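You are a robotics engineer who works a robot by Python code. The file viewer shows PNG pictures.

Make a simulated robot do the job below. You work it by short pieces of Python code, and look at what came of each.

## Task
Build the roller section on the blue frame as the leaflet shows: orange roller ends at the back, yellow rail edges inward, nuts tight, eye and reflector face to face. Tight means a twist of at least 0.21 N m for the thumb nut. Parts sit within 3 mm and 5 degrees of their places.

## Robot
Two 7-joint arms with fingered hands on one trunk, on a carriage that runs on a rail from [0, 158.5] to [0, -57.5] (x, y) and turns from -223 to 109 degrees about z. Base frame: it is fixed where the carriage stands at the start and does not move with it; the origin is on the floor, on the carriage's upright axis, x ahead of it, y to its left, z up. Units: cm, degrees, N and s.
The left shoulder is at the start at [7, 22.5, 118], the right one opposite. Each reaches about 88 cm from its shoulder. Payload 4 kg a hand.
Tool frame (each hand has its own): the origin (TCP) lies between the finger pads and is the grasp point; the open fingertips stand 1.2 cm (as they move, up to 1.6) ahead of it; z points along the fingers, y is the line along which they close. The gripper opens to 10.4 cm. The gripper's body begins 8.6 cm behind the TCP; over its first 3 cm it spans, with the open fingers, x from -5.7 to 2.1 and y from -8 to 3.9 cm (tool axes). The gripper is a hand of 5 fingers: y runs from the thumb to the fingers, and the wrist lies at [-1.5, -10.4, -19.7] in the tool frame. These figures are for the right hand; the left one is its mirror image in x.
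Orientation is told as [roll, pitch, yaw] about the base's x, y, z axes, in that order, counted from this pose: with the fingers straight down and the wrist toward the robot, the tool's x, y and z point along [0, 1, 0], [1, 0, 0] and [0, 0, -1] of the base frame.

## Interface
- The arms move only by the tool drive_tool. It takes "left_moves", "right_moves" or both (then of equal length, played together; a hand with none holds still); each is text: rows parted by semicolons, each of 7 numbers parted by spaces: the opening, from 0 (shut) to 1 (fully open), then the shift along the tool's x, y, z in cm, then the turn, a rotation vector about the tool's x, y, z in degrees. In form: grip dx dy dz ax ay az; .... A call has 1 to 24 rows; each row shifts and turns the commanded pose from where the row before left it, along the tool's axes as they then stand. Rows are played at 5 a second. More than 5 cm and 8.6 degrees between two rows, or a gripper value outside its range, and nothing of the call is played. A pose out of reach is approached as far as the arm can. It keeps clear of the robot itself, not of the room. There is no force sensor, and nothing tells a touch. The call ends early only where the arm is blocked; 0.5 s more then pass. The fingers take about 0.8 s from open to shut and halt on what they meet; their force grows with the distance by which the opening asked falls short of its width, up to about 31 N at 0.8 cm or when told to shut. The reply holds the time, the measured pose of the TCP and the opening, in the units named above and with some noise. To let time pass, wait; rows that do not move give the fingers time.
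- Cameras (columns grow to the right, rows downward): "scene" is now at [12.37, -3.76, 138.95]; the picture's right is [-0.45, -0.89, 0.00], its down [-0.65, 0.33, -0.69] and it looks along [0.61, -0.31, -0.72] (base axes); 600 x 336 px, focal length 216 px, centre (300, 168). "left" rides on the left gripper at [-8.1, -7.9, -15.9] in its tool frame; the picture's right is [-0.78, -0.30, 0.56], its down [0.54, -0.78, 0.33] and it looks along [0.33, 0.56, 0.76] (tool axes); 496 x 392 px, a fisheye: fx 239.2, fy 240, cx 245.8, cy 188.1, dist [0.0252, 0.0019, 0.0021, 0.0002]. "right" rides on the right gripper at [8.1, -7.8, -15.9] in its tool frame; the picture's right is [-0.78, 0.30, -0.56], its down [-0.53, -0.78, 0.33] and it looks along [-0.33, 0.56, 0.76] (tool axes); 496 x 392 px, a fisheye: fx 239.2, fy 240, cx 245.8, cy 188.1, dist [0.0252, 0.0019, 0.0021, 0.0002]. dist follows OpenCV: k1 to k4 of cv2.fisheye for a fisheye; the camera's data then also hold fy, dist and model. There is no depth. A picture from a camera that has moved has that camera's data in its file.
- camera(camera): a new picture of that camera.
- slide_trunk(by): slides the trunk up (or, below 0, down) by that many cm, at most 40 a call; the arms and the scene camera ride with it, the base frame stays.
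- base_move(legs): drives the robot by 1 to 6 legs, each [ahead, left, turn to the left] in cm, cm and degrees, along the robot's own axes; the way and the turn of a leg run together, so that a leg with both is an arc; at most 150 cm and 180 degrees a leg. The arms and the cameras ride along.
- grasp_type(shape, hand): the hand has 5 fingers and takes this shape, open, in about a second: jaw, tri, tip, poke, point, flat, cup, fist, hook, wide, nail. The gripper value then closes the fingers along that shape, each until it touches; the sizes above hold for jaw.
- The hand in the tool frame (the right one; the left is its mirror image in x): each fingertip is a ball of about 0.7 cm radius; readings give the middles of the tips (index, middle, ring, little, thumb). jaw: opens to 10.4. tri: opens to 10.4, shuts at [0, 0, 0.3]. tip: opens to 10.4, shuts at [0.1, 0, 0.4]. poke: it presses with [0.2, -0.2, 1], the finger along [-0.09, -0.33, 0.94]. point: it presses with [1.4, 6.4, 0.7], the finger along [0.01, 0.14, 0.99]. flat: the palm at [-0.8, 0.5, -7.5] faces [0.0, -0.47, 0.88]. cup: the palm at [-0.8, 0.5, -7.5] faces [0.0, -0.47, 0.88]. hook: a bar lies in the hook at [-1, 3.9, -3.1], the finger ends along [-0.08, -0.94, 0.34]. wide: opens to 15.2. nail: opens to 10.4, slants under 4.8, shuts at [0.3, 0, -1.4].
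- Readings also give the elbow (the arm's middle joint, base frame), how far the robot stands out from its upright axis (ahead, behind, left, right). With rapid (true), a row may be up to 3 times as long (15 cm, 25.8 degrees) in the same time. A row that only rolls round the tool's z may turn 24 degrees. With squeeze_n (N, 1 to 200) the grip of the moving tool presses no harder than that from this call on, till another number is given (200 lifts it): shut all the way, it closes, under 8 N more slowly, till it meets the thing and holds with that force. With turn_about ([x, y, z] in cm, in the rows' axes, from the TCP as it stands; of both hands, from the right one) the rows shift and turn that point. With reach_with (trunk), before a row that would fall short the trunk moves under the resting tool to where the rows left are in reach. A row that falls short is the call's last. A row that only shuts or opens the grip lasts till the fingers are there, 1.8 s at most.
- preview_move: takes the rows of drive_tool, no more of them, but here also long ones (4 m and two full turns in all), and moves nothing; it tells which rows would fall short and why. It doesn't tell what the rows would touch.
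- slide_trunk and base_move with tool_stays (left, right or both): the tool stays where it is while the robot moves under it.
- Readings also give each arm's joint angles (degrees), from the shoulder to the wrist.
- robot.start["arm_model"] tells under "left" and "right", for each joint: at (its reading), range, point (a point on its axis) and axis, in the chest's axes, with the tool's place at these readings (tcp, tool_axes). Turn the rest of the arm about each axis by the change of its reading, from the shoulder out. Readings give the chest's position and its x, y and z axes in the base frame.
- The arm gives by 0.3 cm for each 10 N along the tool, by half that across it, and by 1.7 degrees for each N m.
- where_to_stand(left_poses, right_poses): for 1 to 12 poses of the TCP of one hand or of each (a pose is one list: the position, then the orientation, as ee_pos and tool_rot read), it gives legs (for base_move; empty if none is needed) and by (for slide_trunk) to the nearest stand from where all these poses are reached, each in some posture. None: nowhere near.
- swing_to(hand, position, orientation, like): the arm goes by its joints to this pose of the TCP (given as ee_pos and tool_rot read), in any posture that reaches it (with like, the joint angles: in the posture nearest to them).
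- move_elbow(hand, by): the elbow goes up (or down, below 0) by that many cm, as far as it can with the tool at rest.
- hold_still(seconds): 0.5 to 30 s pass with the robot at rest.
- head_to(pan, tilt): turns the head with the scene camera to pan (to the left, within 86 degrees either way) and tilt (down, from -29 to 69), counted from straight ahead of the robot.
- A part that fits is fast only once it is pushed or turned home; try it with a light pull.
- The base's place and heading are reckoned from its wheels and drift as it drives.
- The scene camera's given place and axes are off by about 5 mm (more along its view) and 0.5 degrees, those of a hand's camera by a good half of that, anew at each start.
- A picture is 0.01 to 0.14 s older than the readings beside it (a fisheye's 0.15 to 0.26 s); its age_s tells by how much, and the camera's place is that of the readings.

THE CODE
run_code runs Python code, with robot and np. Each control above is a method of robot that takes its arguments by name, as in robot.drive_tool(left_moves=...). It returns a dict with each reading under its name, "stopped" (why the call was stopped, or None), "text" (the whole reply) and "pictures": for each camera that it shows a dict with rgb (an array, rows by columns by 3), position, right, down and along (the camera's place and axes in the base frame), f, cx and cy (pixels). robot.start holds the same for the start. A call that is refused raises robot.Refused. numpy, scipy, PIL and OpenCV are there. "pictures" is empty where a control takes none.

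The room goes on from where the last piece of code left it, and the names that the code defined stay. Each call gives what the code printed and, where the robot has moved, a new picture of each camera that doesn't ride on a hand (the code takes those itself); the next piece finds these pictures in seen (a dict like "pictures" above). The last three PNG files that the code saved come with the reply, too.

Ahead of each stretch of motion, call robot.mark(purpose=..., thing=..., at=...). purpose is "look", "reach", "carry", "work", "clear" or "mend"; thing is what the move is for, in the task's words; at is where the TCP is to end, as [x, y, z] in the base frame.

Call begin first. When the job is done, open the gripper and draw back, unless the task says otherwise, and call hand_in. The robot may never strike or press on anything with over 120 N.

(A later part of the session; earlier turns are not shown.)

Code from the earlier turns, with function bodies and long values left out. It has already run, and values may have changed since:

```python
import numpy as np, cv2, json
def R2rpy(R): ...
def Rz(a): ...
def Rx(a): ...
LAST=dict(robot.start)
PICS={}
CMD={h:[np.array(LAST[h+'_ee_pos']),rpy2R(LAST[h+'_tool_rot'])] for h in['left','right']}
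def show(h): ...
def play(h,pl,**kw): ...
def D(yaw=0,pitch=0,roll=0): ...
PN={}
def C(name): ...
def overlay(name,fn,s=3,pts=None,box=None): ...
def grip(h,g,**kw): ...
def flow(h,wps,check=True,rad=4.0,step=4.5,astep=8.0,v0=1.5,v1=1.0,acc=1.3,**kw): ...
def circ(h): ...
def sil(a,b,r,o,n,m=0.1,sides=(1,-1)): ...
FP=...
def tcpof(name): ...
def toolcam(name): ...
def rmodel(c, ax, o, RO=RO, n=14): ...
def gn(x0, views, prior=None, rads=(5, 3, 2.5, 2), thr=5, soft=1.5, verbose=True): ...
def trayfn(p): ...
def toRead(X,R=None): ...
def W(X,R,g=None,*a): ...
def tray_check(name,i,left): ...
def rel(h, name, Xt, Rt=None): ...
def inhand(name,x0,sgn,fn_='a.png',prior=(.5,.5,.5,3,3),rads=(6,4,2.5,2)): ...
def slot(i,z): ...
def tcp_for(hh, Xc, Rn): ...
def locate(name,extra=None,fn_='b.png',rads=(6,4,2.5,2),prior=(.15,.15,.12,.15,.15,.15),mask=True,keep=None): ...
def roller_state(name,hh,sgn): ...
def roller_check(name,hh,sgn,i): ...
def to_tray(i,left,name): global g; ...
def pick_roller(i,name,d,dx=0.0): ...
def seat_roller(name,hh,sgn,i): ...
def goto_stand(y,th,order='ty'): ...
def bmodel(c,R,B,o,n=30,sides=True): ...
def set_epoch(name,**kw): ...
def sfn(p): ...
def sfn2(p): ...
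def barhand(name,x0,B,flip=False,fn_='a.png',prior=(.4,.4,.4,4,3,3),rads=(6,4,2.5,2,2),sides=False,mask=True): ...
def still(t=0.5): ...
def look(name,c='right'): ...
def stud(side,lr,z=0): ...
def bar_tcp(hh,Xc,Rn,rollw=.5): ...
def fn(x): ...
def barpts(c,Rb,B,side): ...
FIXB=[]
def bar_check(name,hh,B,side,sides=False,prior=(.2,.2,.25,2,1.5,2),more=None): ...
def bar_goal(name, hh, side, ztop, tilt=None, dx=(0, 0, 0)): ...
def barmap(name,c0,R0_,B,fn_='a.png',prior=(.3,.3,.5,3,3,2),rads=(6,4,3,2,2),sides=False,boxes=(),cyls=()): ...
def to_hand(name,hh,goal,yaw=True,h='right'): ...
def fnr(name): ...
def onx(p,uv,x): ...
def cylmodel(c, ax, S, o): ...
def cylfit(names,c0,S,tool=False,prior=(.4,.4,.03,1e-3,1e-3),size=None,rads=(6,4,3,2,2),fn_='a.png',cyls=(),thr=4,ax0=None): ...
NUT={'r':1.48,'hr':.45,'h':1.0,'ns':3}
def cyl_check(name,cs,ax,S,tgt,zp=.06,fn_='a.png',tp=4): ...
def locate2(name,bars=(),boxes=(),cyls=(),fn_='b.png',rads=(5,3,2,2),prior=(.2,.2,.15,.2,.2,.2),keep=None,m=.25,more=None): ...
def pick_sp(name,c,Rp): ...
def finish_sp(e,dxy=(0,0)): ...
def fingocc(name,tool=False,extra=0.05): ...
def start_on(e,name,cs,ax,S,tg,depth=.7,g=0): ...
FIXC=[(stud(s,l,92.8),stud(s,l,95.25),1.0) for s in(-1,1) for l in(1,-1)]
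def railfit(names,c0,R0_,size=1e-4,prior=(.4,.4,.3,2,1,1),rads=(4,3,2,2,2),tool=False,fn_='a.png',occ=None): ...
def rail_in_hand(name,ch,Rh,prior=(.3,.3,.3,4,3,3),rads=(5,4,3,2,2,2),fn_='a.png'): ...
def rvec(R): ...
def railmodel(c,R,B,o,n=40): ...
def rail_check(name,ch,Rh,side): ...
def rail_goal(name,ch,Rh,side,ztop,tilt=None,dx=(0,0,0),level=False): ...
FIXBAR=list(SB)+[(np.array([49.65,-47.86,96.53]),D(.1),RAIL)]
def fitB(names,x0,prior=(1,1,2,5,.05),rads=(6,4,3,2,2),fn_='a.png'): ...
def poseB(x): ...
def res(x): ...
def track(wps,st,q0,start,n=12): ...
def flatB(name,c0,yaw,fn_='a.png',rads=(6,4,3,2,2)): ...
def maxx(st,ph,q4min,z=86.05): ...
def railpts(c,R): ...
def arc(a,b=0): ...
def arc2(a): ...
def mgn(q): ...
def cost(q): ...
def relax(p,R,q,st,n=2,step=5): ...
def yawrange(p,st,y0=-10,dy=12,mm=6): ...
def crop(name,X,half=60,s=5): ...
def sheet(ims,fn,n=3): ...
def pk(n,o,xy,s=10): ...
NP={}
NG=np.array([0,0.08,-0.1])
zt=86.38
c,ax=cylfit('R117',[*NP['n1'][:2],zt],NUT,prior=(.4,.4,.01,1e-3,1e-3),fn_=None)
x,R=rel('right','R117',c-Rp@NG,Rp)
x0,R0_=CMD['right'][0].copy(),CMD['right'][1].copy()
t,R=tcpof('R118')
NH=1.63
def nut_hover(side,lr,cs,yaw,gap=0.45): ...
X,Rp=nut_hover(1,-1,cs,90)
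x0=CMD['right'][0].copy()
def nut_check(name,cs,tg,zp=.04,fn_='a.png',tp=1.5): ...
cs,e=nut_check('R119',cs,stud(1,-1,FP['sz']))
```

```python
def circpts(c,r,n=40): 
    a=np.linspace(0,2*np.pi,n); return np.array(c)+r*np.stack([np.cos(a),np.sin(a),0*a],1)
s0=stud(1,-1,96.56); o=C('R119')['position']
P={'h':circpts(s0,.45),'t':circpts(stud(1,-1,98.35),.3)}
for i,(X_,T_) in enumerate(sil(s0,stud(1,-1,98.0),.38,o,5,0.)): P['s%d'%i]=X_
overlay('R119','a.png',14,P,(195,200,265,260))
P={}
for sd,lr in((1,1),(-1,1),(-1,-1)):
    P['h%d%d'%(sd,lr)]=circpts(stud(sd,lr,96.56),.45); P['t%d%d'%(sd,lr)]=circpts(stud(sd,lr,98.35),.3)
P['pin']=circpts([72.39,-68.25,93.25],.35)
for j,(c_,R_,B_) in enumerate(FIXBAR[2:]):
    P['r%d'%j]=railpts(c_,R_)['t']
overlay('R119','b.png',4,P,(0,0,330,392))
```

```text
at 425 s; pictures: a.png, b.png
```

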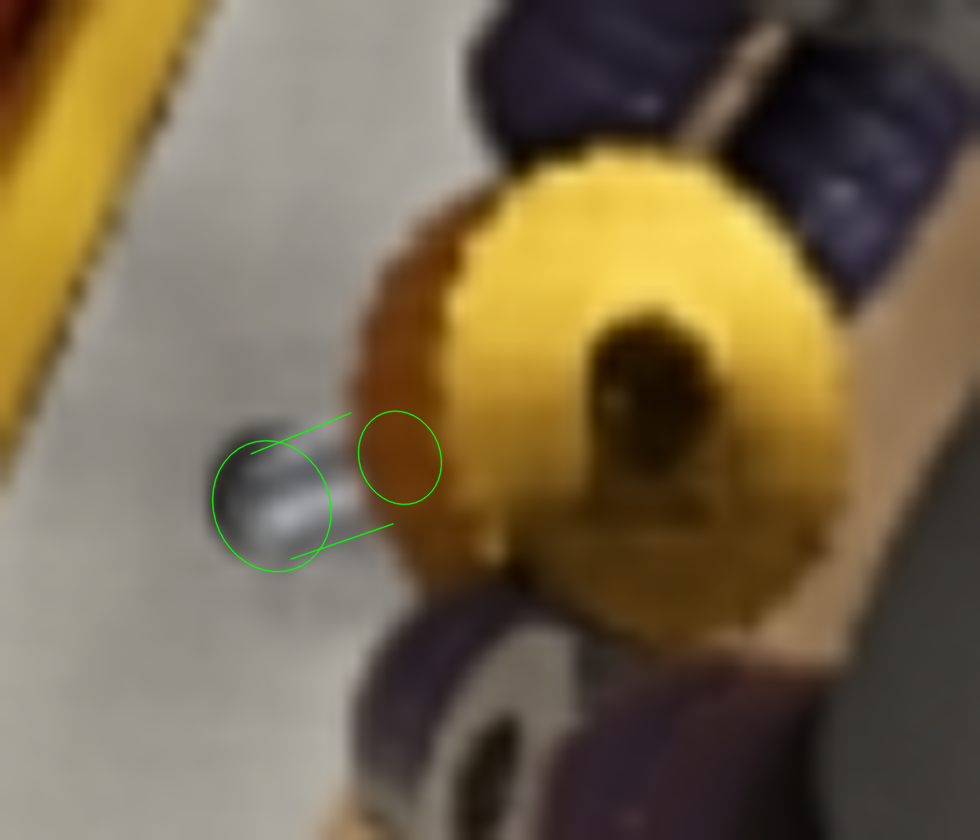

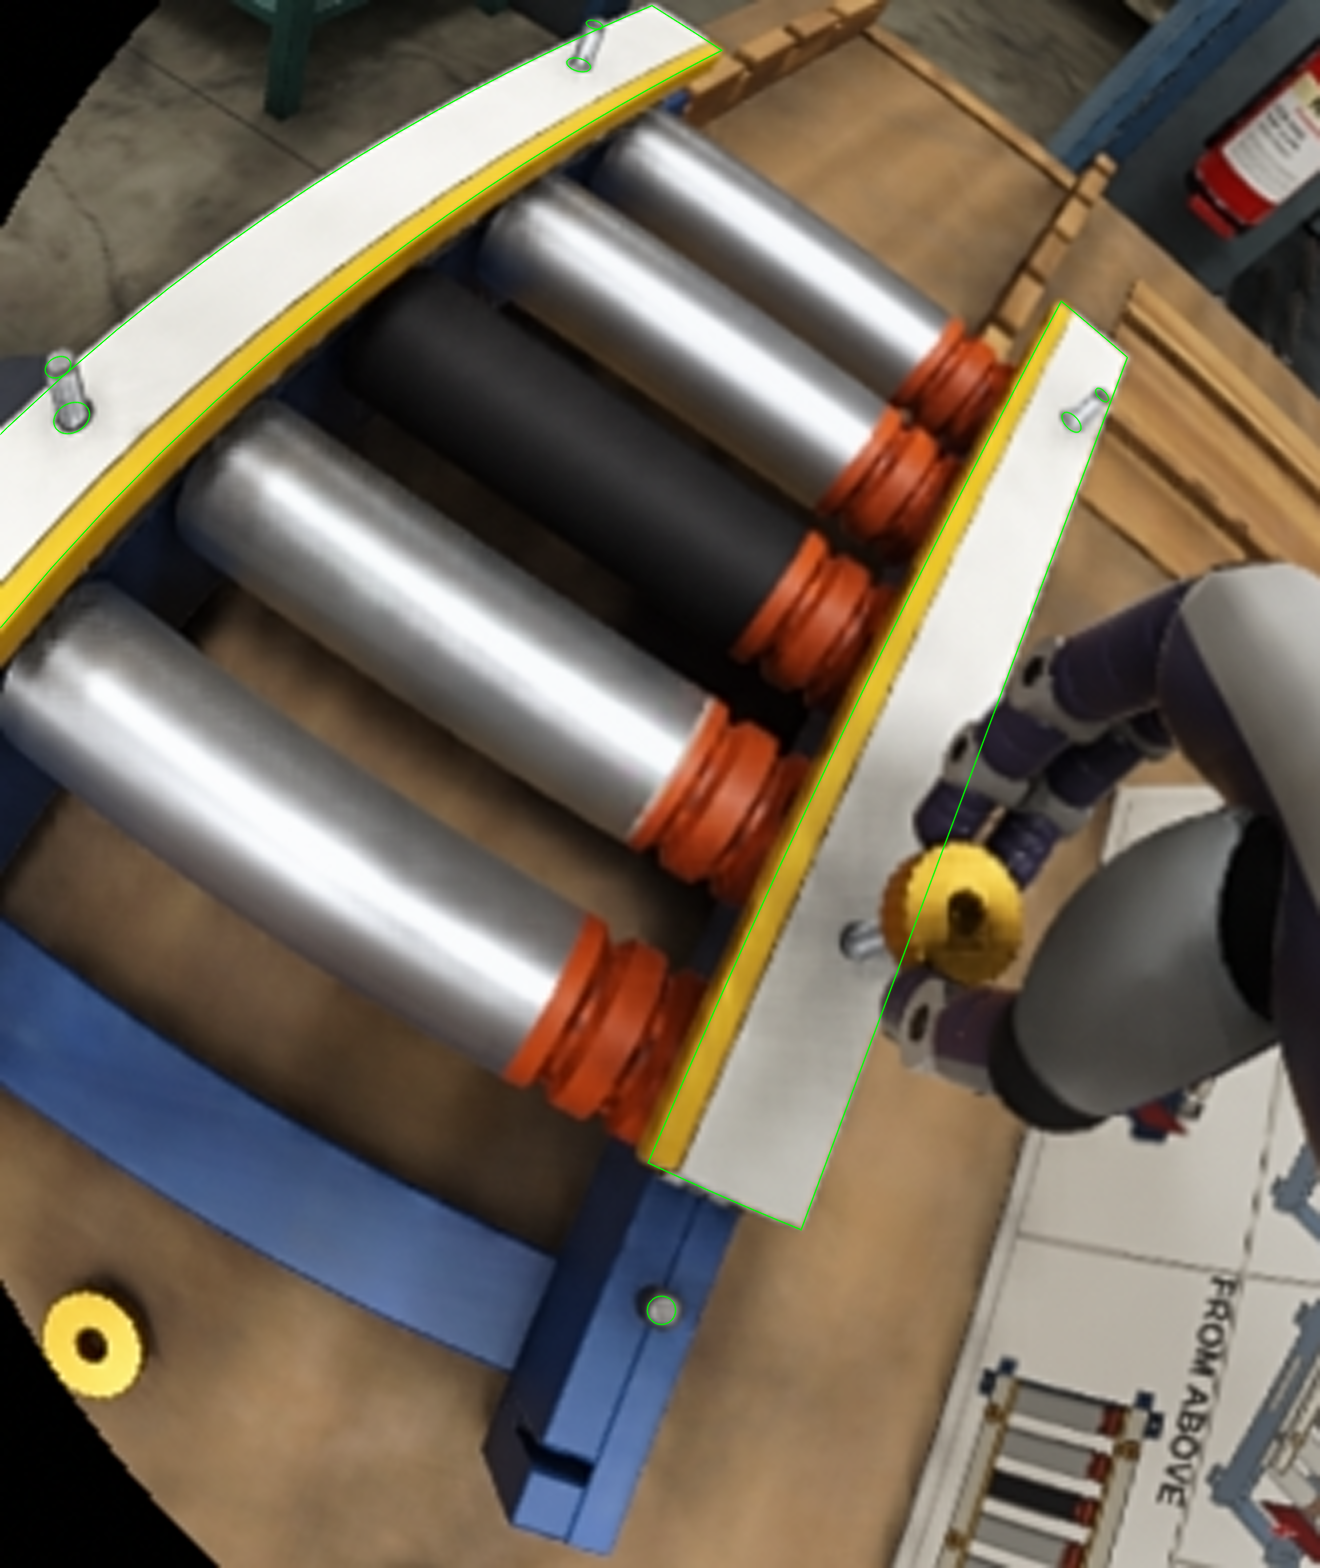

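```python
x0,R0_=CMD['right'][0].copy(),CMD['right'][1].copy()
flow('right',[(x0+[-e[0],-e[1]+0.02,-e[2]*.55],R0_,0,.1),(x0+[-e[0],-e[1]+0.02,-e[2]-0.45],R0_,0)],step=.3,v0=.2,v1=.15,acc=.1)
look('R120'); show('right'); print(circ('right'),np.array(LAST['right_fingertips']).round(2)[[0,1,4]])
cs2,e=nut_check('R120',cs,stud(1,-1,FP['sz']))
```

```text
right t 426.8 pos [ 72.36 -58.81  99.5 ] rot [-0.2, -0.2, 90.0] gap 2.4 | meas-cmd [ 0.14 -0.05  0.2 ] [ 0.2  -0.2   0.03] 
   q [59.0, 50.1, -48.7, 56.7, 99.8, -79.4, -71.8] elbow [43.25, -78.96, 118.65] chest [0.01, -45.05, 129.34]
(array([0.1 , 0.09]), np.float64(2.01)) [[ 0.93  1.92  0.25]
 [-0.84  1.87  0.42]
 [ 0.   -1.91  0.26]]
cyl top [ 0.03  0.03 -0.12] bottom [0.03 0.06 0.84] tilt [-1.9 -0.2] n 51 res 0.3 
fit [ 0.18  0.09 -0.01 -0.03  0.16 -0.05] sd [0.02 0.02 0.03 0.06 0.1  0.03] [(122, 0.52)]
PN [ 0.18  0.09 -0.01 -0.03  0.16 -0.05] bottom-target [-0.   -0.08 -0.41] tool [-0.  -0.1 90. ]
at 427 s; pictures: scene, a.png, b.png
```

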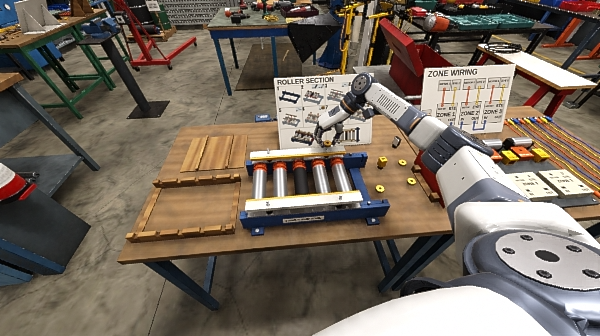

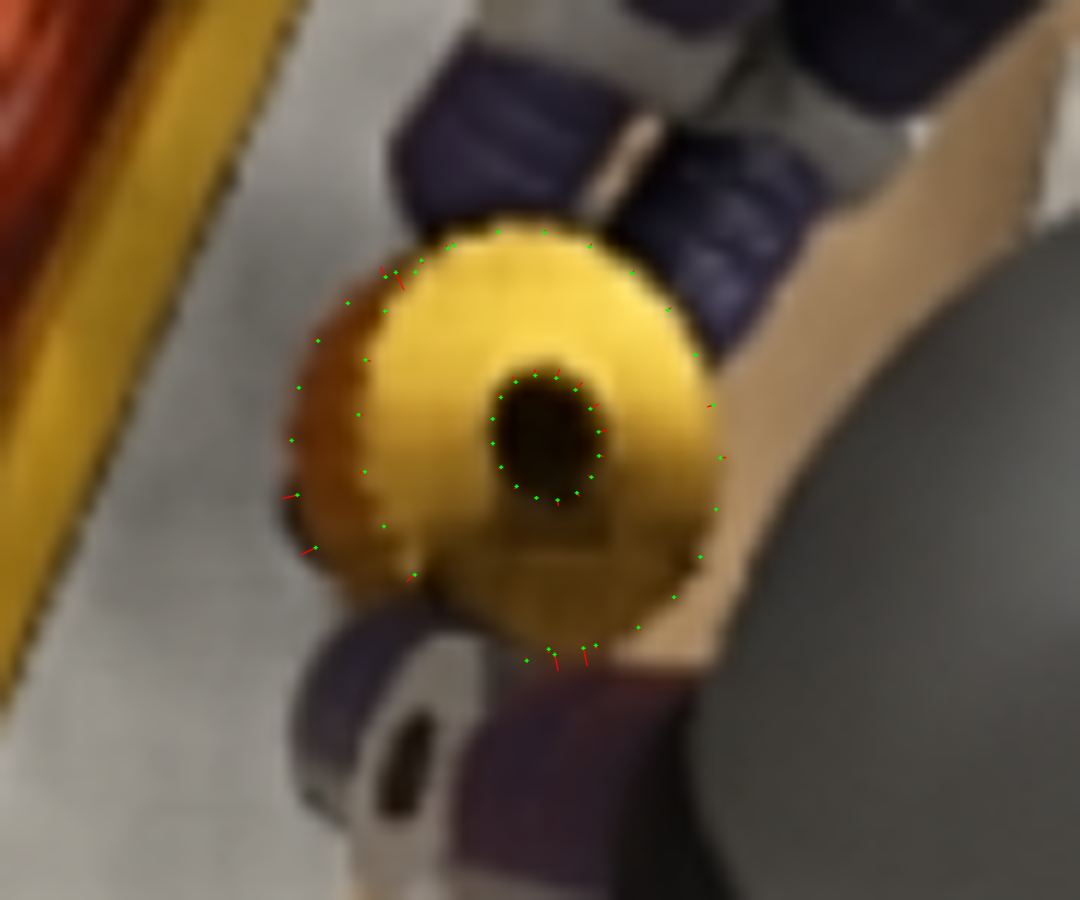

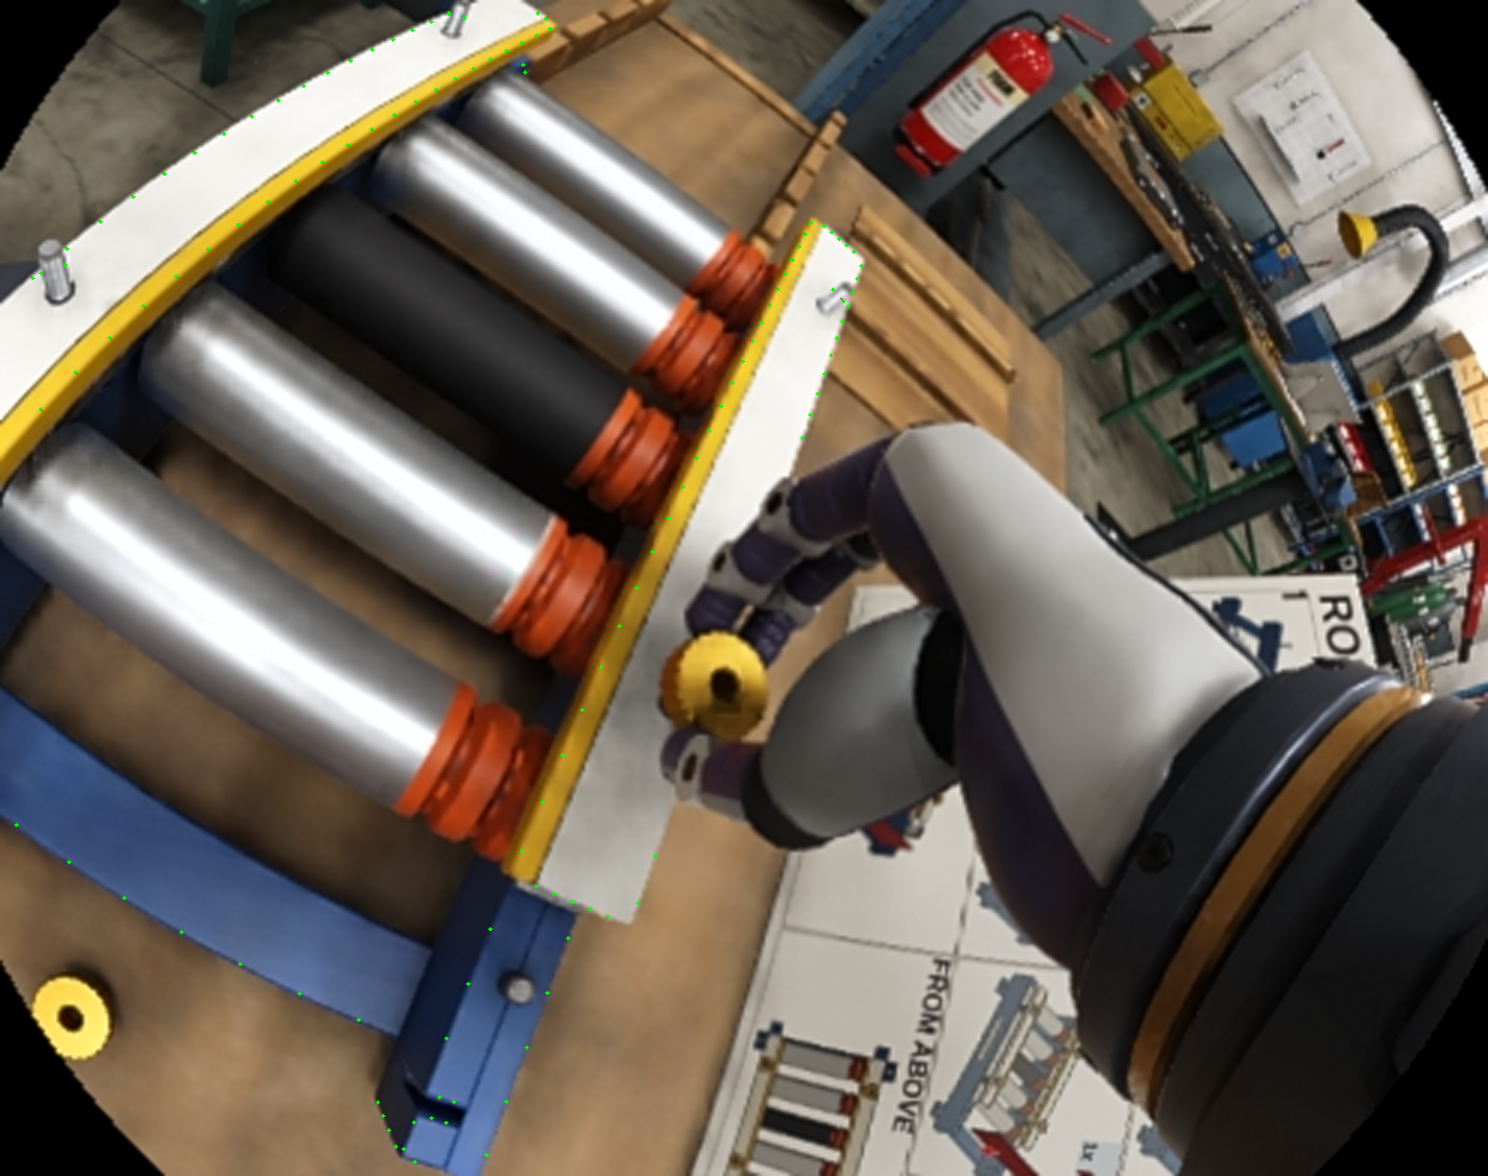

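```python
x0,R0_=CMD['right'][0].copy(),CMD['right'][1].copy()
play('right',[(x0+[0,0.04,-d],R0_,0) for d in (.15,.32,.5)])
look('R121'); show('right'); print(circ('right'),np.array(LAST['right_fingertips']).round(2)[[0,1,4]])
cs3,e=nut_check('R121',cs,stud(1,-1,FP['sz']),zp=.1)
def tc(n,s=8,box=(205,195,275,265)):
    u0,v0,u1,v1=box; im=cv2.resize(PICS[n]['rgb'][v0:v1,u0:u1],None,fx=s,fy=s,interpolation=cv2.INTER_CUBIC).copy(); cv2.putText(im,n,(5,18),0,.6,(0,255,0),2); return im
sheet([tc(n) for n in('R119','R120','R121')],'b.png')
```

```text
right t 428.3 pos [ 72.4  -58.78  98.99] rot [-0.2, -0.2, 90.0] gap 2.36 | meas-cmd [ 0.18 -0.06  0.19] [ 0.2  -0.2   0.03] 
   q [58.6, 49.9, -48.7, 56.4, 99.8, -79.1, -72.1] elbow [43.26, -78.79, 118.32] chest [0.01, -45.05, 129.34]
(array([-0.02,  0.07]), np.float64(1.98)) [[ 0.91  1.82  0.48]
 [-0.84  1.87  0.42]
 [ 0.   -1.91  0.26]]
cyl top [ 0.06  0.03 -0.14] bottom [0.04 0.06 0.82] tilt [-1.8 -1.3] n 52 res 0.24 
fit [ 0.13  0.06 -0.07 -0.01  0.38 -0.08] sd [0.02 0.02 0.03 0.06 0.1  0.03] [(117, 0.51)]
PN [ 0.13  0.06 -0.07 -0.01  0.38 -0.08] bottom-target [-0.02 -0.07 -0.89] tool [ 0.1 -0.1 90. ]
at 428 s; pictures: scene, a.png, b.png
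```

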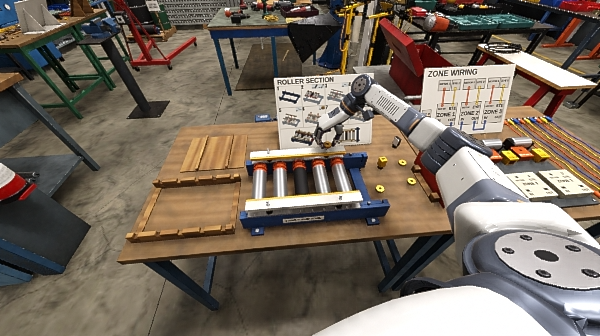

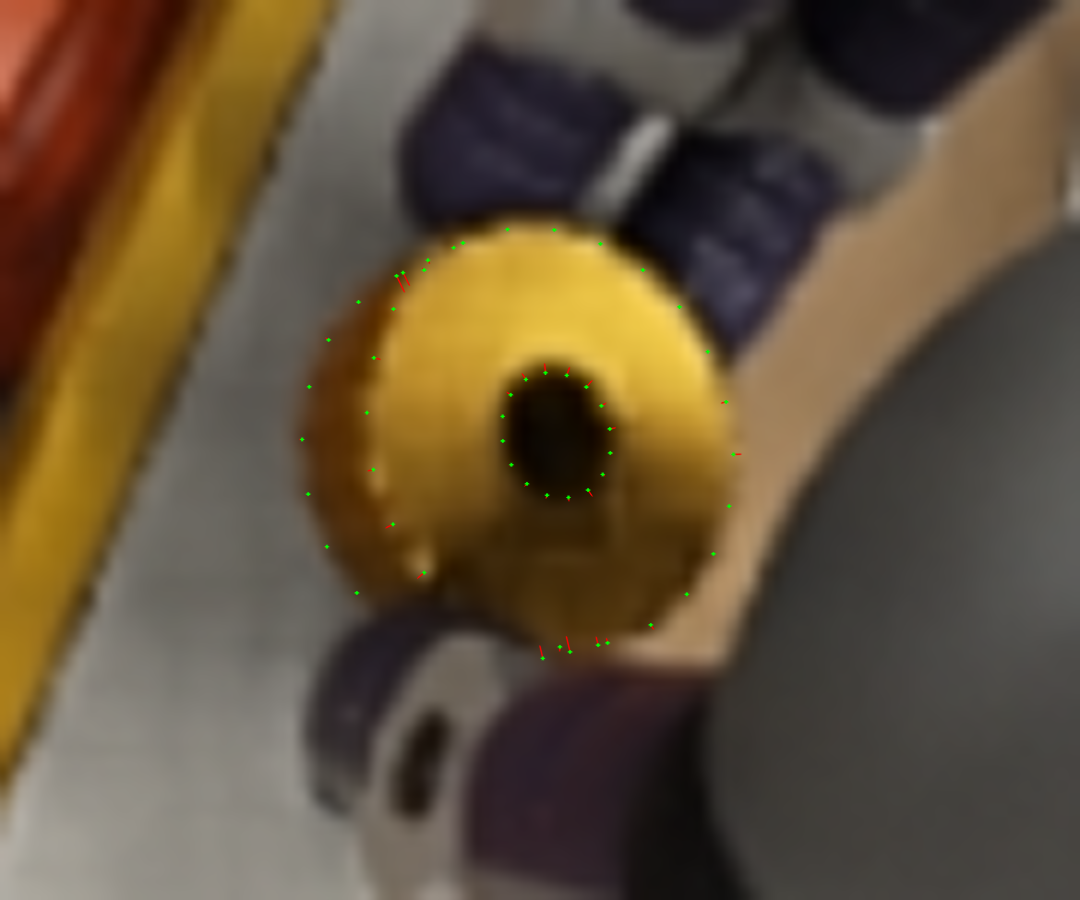

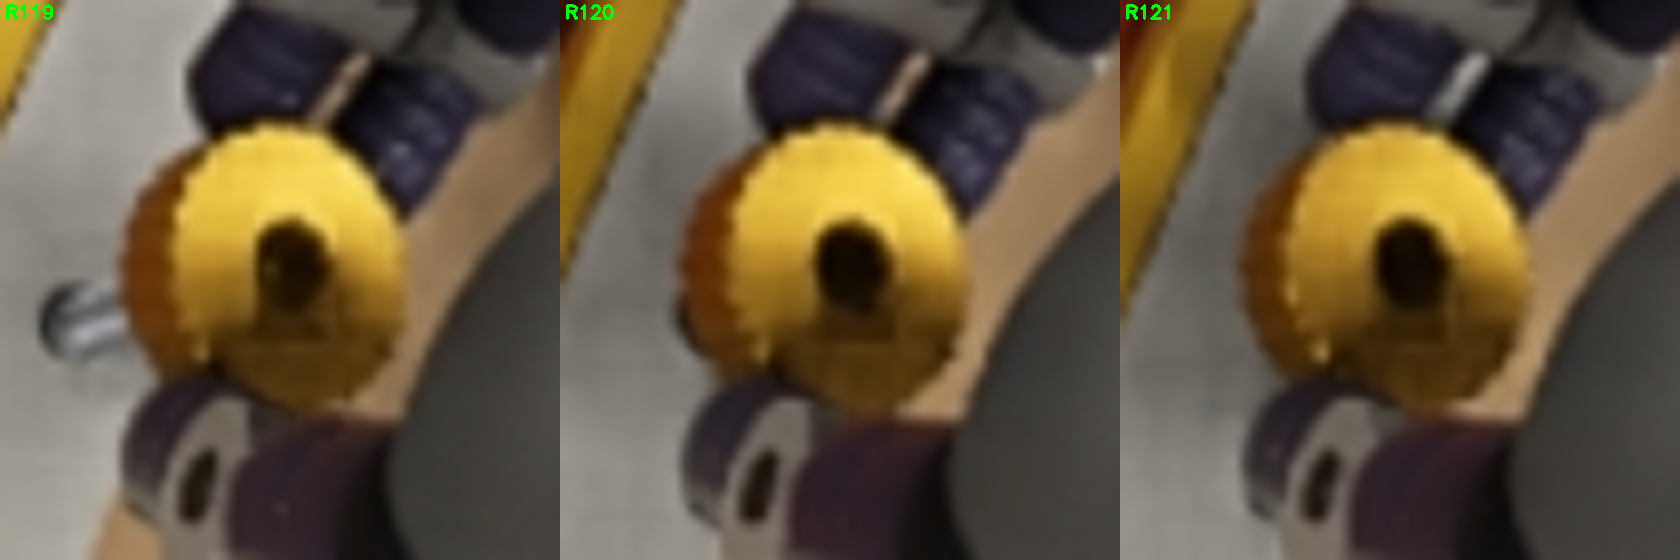

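```python
x0,R0_=CMD['right'][0].copy(),CMD['right'][1].copy()
play('right',[(x0+[0,0.03,-d],R0_,0) for d in (.16,.32)])
look('R122'); show('right'); print(circ('right'),np.array(LAST['right_fingertips']).round(2)[[0,1,4]])
cs3,e=nut_check('R122',cs,stud(1,-1,FP['sz']),zp=.1,fn_=None)
sheet([tc(n) for n in('R120','R121','R122')],'b.png')
```

```text
right t 430.4 pos [ 72.28 -58.74  98.53] rot [-0.2, -0.2, 90.0] gap 2.34 | meas-cmd [ 0.06 -0.05  0.05] [ 0.2  -0.2   0.03] 
   q [58.2, 49.7, -48.6, 56.1, 99.7, -78.7, -72.5] elbow [42.99, -78.87, 118.34] chest [0.06, -45.1, 129.42]
(array([-0.06,  0.09]), np.float64(2.0)) [[ 0.9   1.84  0.43]
 [-0.98  1.86  0.37]
 [ 0.   -1.91  0.26]]
cyl top [-0.01  0.11 -0.11] bottom [-0.02  0.09  0.85] tilt [ 0.6 -0.5] n 54 res 0.38 
fit [ 0.24  0.06 -0.05 -0.07  0.37 -0.04] sd [0.02 0.01 0.03 0.06 0.11 0.03] [(113, 0.45)]
PN [ 0.24  0.06 -0.05 -0.07  0.37 -0.04] bottom-target [ 0.06  0.01 -1.4 ] tool [ 0.2 -0.1 90. ]
at 430 s; pictures: scene, b.png
```

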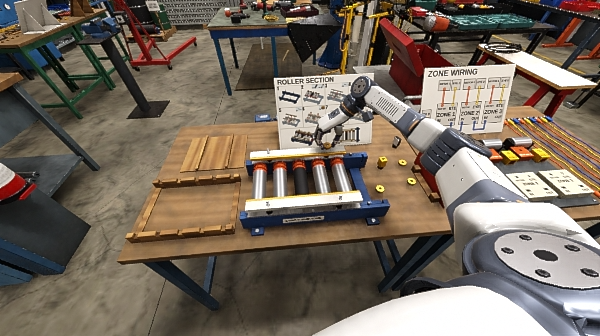

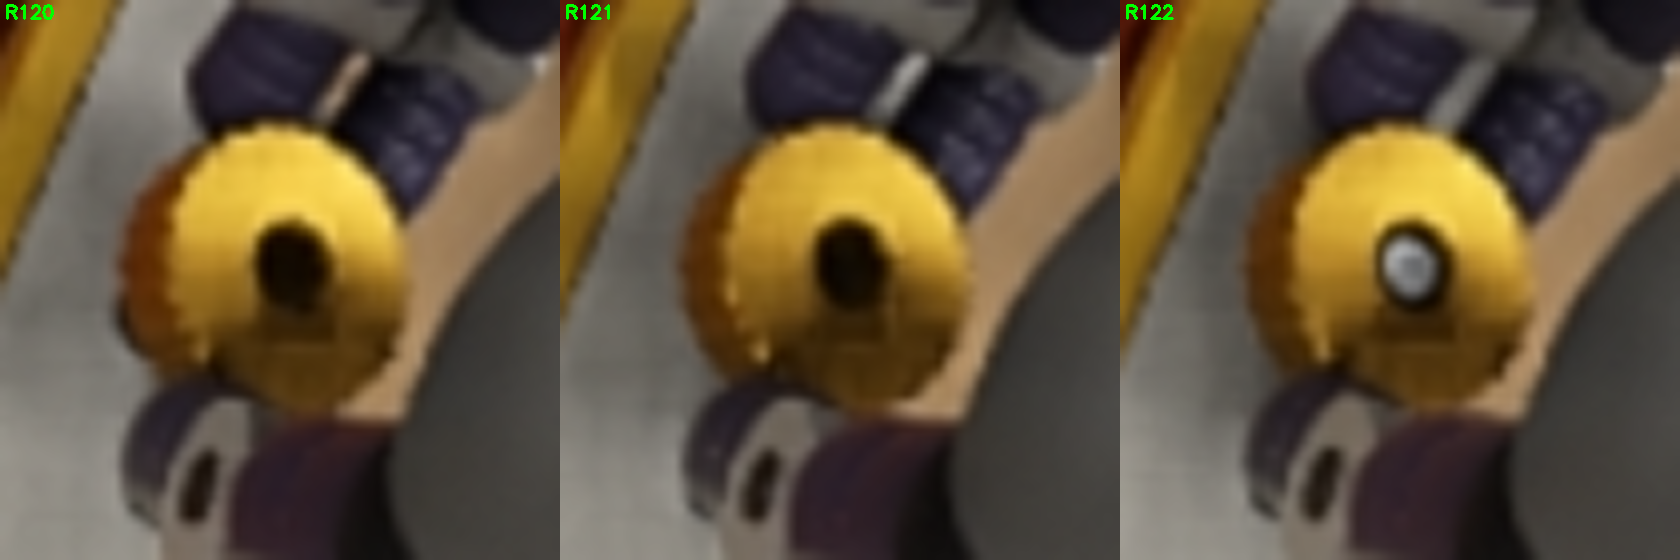

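```python
x0,R0_=CMD['right'][0].copy(),CMD['right'][1].copy()
robot.mark(purpose='work',thing='thumb nut',at=[72.4,-58.6,98.2])
play('right',[(x0+[0,0,-d],R0_,0) for d in (.13,.25)])
look('R123'); show('right'); print(circ('right'),np.array(LAST['right_fingertips']).round(2)[[0,1,4]])
cs3,e=nut_check('R123',cs,stud(1,-1,FP['sz']),zp=.1,fn_=None)
sheet([tc(n) for n in('R121','R122','R123')],'b.png')
print(LAST["right joints allow a turn about the tool's z of"])
print(robot.preview_move(right_moves='; '.join(['0 0 0 0.01 0 0 20']*10))['text'])
```

```text
right t 431.4 pos [ 72.27 -58.72  98.47] rot [-0.3, -0.3, 90.0] gap 2.33 | meas-cmd [ 0.05 -0.03  0.24] [ 0.3  -0.3   0.03] 
   q [58.1, 49.7, -48.6, 56.1, 99.7, -78.6, -72.6] elbow [43.25, -78.8, 118.19] chest [0.01, -45.1, 129.42]
(array([-0.04,  0.08]), np.float64(1.99)) [[ 0.9   1.84  0.43]
 [-1.02  1.82  0.45]
 [ 0.   -1.91  0.26]]
cyl top [ 0.    0.05 -0.19] bottom [-0.02  0.04  0.77] tilt [ 0.8 -1.4] n 54 res 0.35 
fit [ 0.25  0.02 -0.05 -0.02  0.34 -0.07] sd [0.02 0.01 0.03 0.06 0.11 0.03] [(112, 0.48)]
PN [ 0.25  0.02 -0.05 -0.02  0.34 -0.07] bottom-target [ 0.03 -0.03 -1.35] tool [ 0.  -0.2 90. ]
[220.0, -40.0]
every row is in reach
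right fingertips at the last pose, as now bent (base frame): [[72.5, -60.7, 97.8], [70.7, -60.0, 97.8], [70.1, -57.4, 104.7], [69.0, -57.0, 105.2], [73.0, -56.8, 97.9]]
at 431 s; pictures: scene, b.png
```

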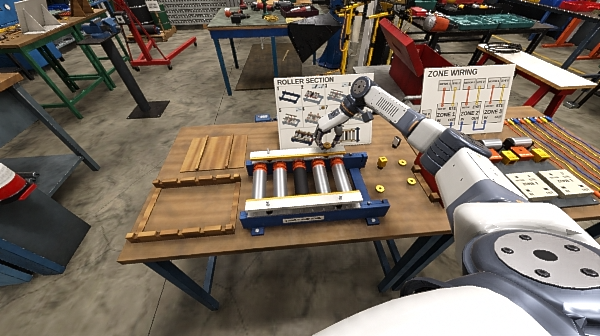

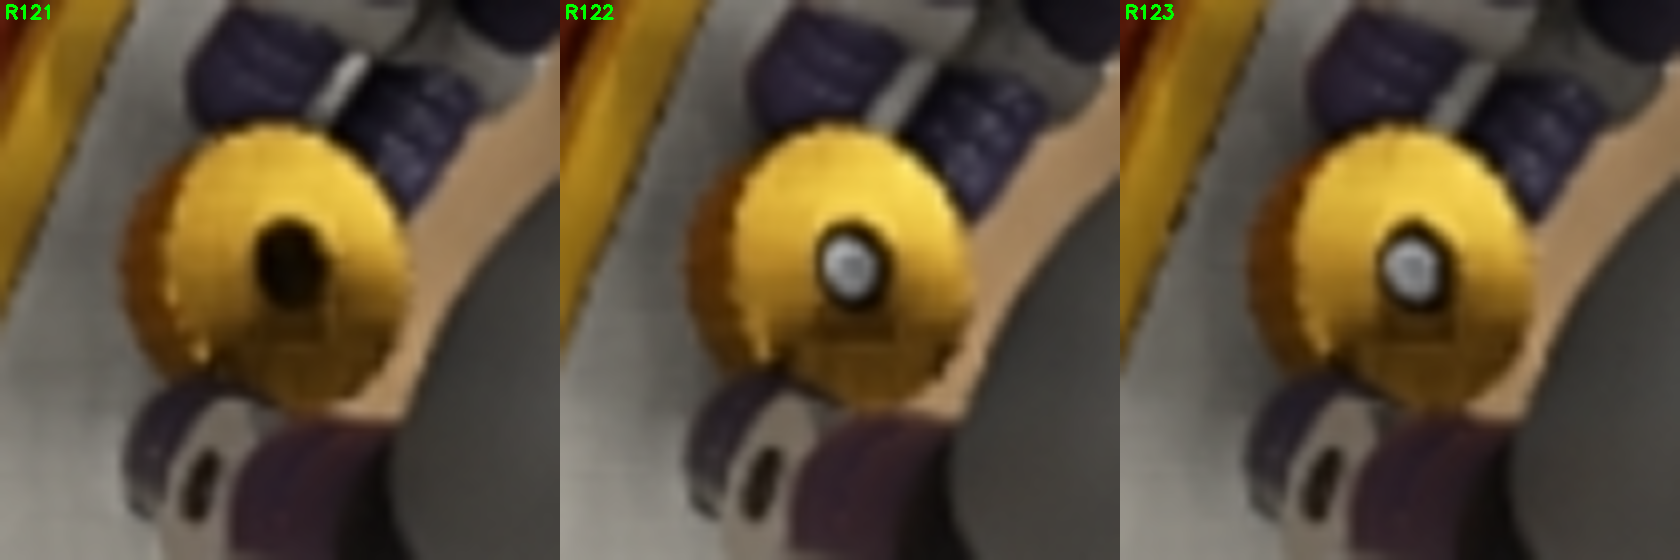

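```python
def twist(ang,dz,g,prof=None,ctr=(0,0),dxy=(0,0),vmax=22,**kw):
    # ang>0 clockwise; about the vertical through tool point ctr
    x0,R0_=CMD['right'][0].copy(),CMD['right'][1].copy(); n=1
    while True:
        v=np.minimum(np.minimum(8+7*np.arange(n),7+7*np.arange(n)[::-1]),vmax)
        if v.sum()>=abs(ang): break
        n+=1
    s=np.cumsum(v)/v.sum(); c=x0+R0_@[ctr[0],ctr[1],0]; pl=[]
    for i,f in enumerate(s):
        R=R0_@Rz(ang*f); pl.append((c-R@[ctr[0],ctr[1],0]+np.array([dxy[0],dxy[1],-dz])*f,R,g if prof is None else prof(f)))
    return play('right',pl,**kw)
def ftw():
    t=np.array(LAST['right_fingertips']); m=(t[0]+t[1])/2; return round(float(np.degrees(np.arctan2((m-t[4])[0],(m-t[4])[1]))),1),t[[0,1,4]].round(2).tolist()
twist(200,0.08,0,squeeze_n=12)
look('R124'); show('right'); print(ftw())
cs3,e=nut_check('R124',cs,stud(1,-1,FP['sz']),zp=.1,fn_=None)
sheet([tc(n) for n in('R122','R123','R124')],'a.png')
```

```text
right t 434.8 pos [ 72.27 -58.74  98.37] rot [0.3, -0.3, -110.3] gap 2.36 | meas-cmd [ 0.05 -0.05  0.22] [-0.39 -0.18 -0.27] 
   q [74.6, 29.2, -76.5, 45.6, 55.1, -115.7, 143.9] elbow [48.0, -66.47, 121.56] chest [0.11, -45.1, 129.21]
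(-2.7, [[0.9, 1.84, 0.43], [-1.05, 1.7, 0.25], [0.1, -2.0, 0.31]])
cyl top [ 0.16 -0.03 -0.26] bottom [ 0.19 -0.04  0.7 ] tilt [0.7 1.9] n 55 res 0.46 
fit [ 0.01  0.   -0.16 -0.04  0.33  0.07] sd [0.02 0.05 0.05 0.1  0.11 0.08] [(64, 0.35)]
PN [ 0.01  0.   -0.16 -0.04  0.33  0.07] bottom-target [ 0.03 -0.01 -1.48] tool [   0.    -0.4 -110.2]
at 435 s; pictures: scene, b.png, a.png
```

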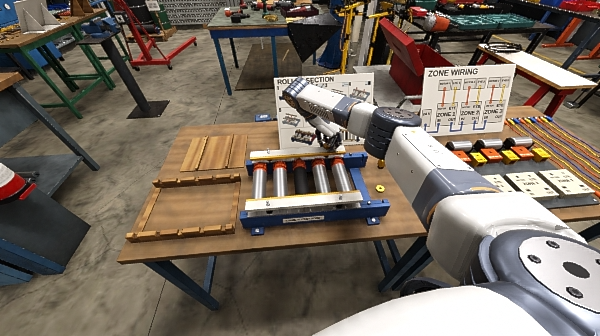

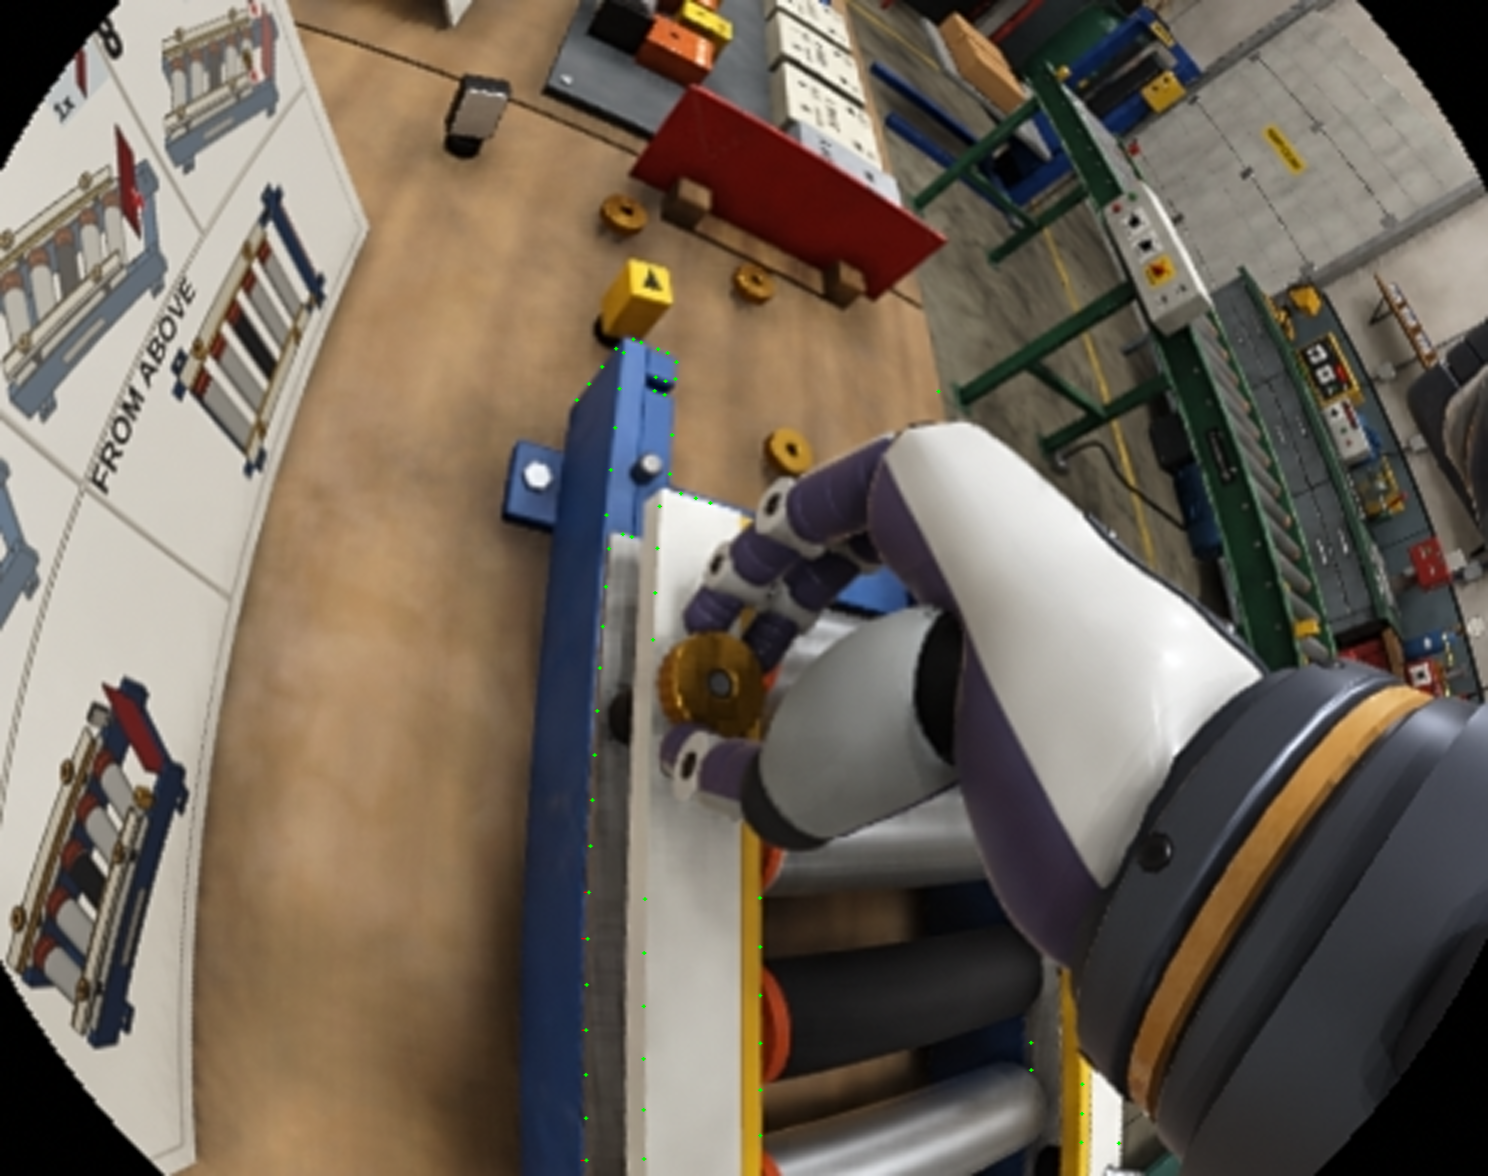

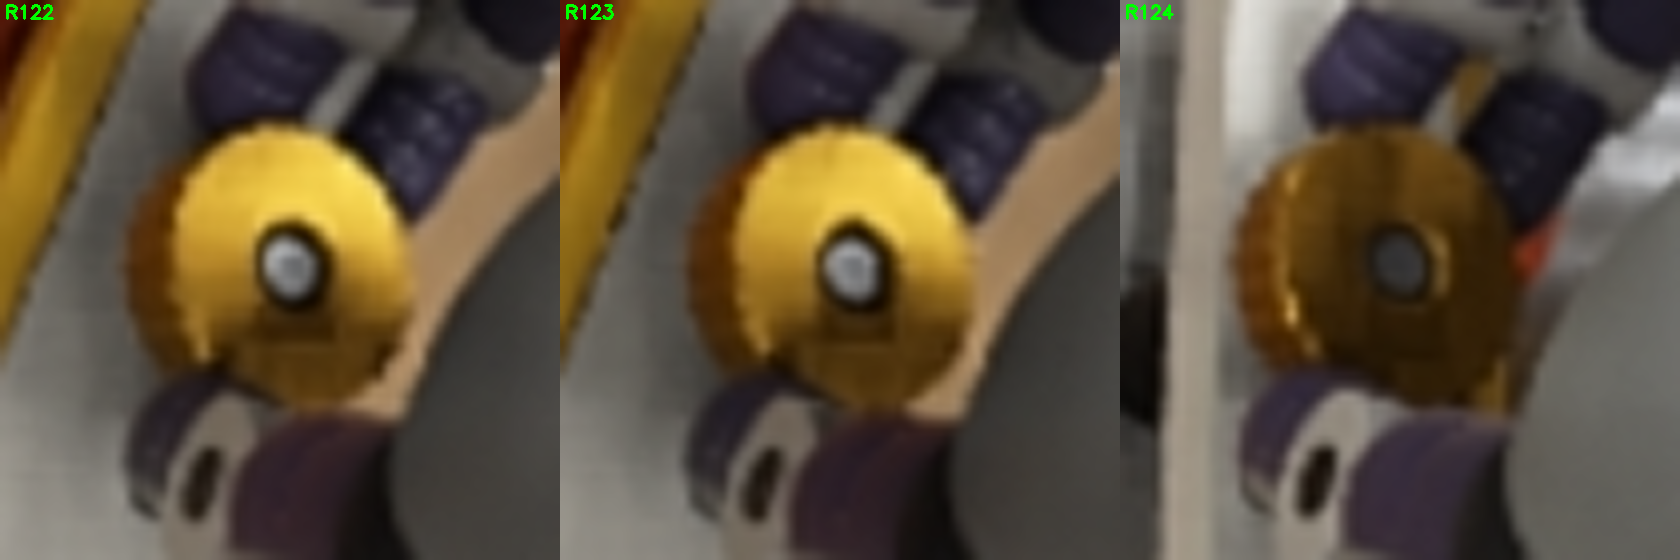

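```python
def nut_h(name,side,lr,z0=98.45,loc=True,fn_=None):
    s=stud(side,lr,z0)
    if loc: locate2(name,FIXBAR,FIXB,FIXC+[(s,s-[0,0,NH],NUT['r'])],fn_=None)
    c,_=cylfit(name,s,NUT,prior=(.01,.01,.4,1e-3,1e-3),rads=(4,3,2,2),fn_=fn_); return c[2]
for n in('R121','R122','R123','R124'): nut_h(n,1,-1,loc=False)
grip('right',0.37)
twist(-195,-0.1,0.37)
look('R125'); show('right'); print(ftw(),LAST["right joints allow a turn about the tool's z of"])
nut_h('R125',1,-1,fn_='b.png')
sheet([tc(n) for n in('R123','R124','R125')],'a.png')
```

```text
cyl top [ 72.39 -58.65  99.01] bottom [ 72.39 -58.65  98.05] tilt [ 0. -0.] n 52 res 0.48 
cyl top [ 72.39 -58.65  98.64] bottom [ 72.39 -58.65  97.68] tilt [-0. -0.] n 55 res 0.44 
cyl top [ 72.4  -58.65  98.65] bottom [ 72.4  -58.65  97.69] tilt [-0. -0.] n 54 res 0.39 
cyl top [ 72.39 -58.65  98.48] bottom [ 72.39 -58.65  97.52] tilt [ 0. -0.] n 54 res 0.49 
right t 440.8 pos [ 72.42 -58.8   98.36] rot [0.1, -0.2, 85.0] gap 3.81 | meas-cmd [ 0.2  -0.11  0.11] [0.21 0.08 0.03] 
   q [69.2, 55.1, -74.2, 58.7, 115.7, -66.7, -70.1] elbow [43.06, -80.83, 122.51] chest [0.01, -45.03, 129.48]
(-0.9, [[0.79, 2.6, 0.44], [-0.95, 2.58, 0.38], [0.0, -2.69, 0.25]]) [220.0, -40.0]
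fit [ 0.2   0.09 -0.06 -0.14  0.52 -0.08] sd [0.02 0.02 0.03 0.06 0.11 0.04] [(103, 0.43)]
cyl top [ 72.4  -58.65  98.62] bottom [ 72.4  -58.65  97.66] tilt [-0. -0.] n 58 res 0.42
at 441 s; pictures: scene, b.png, a.png
```

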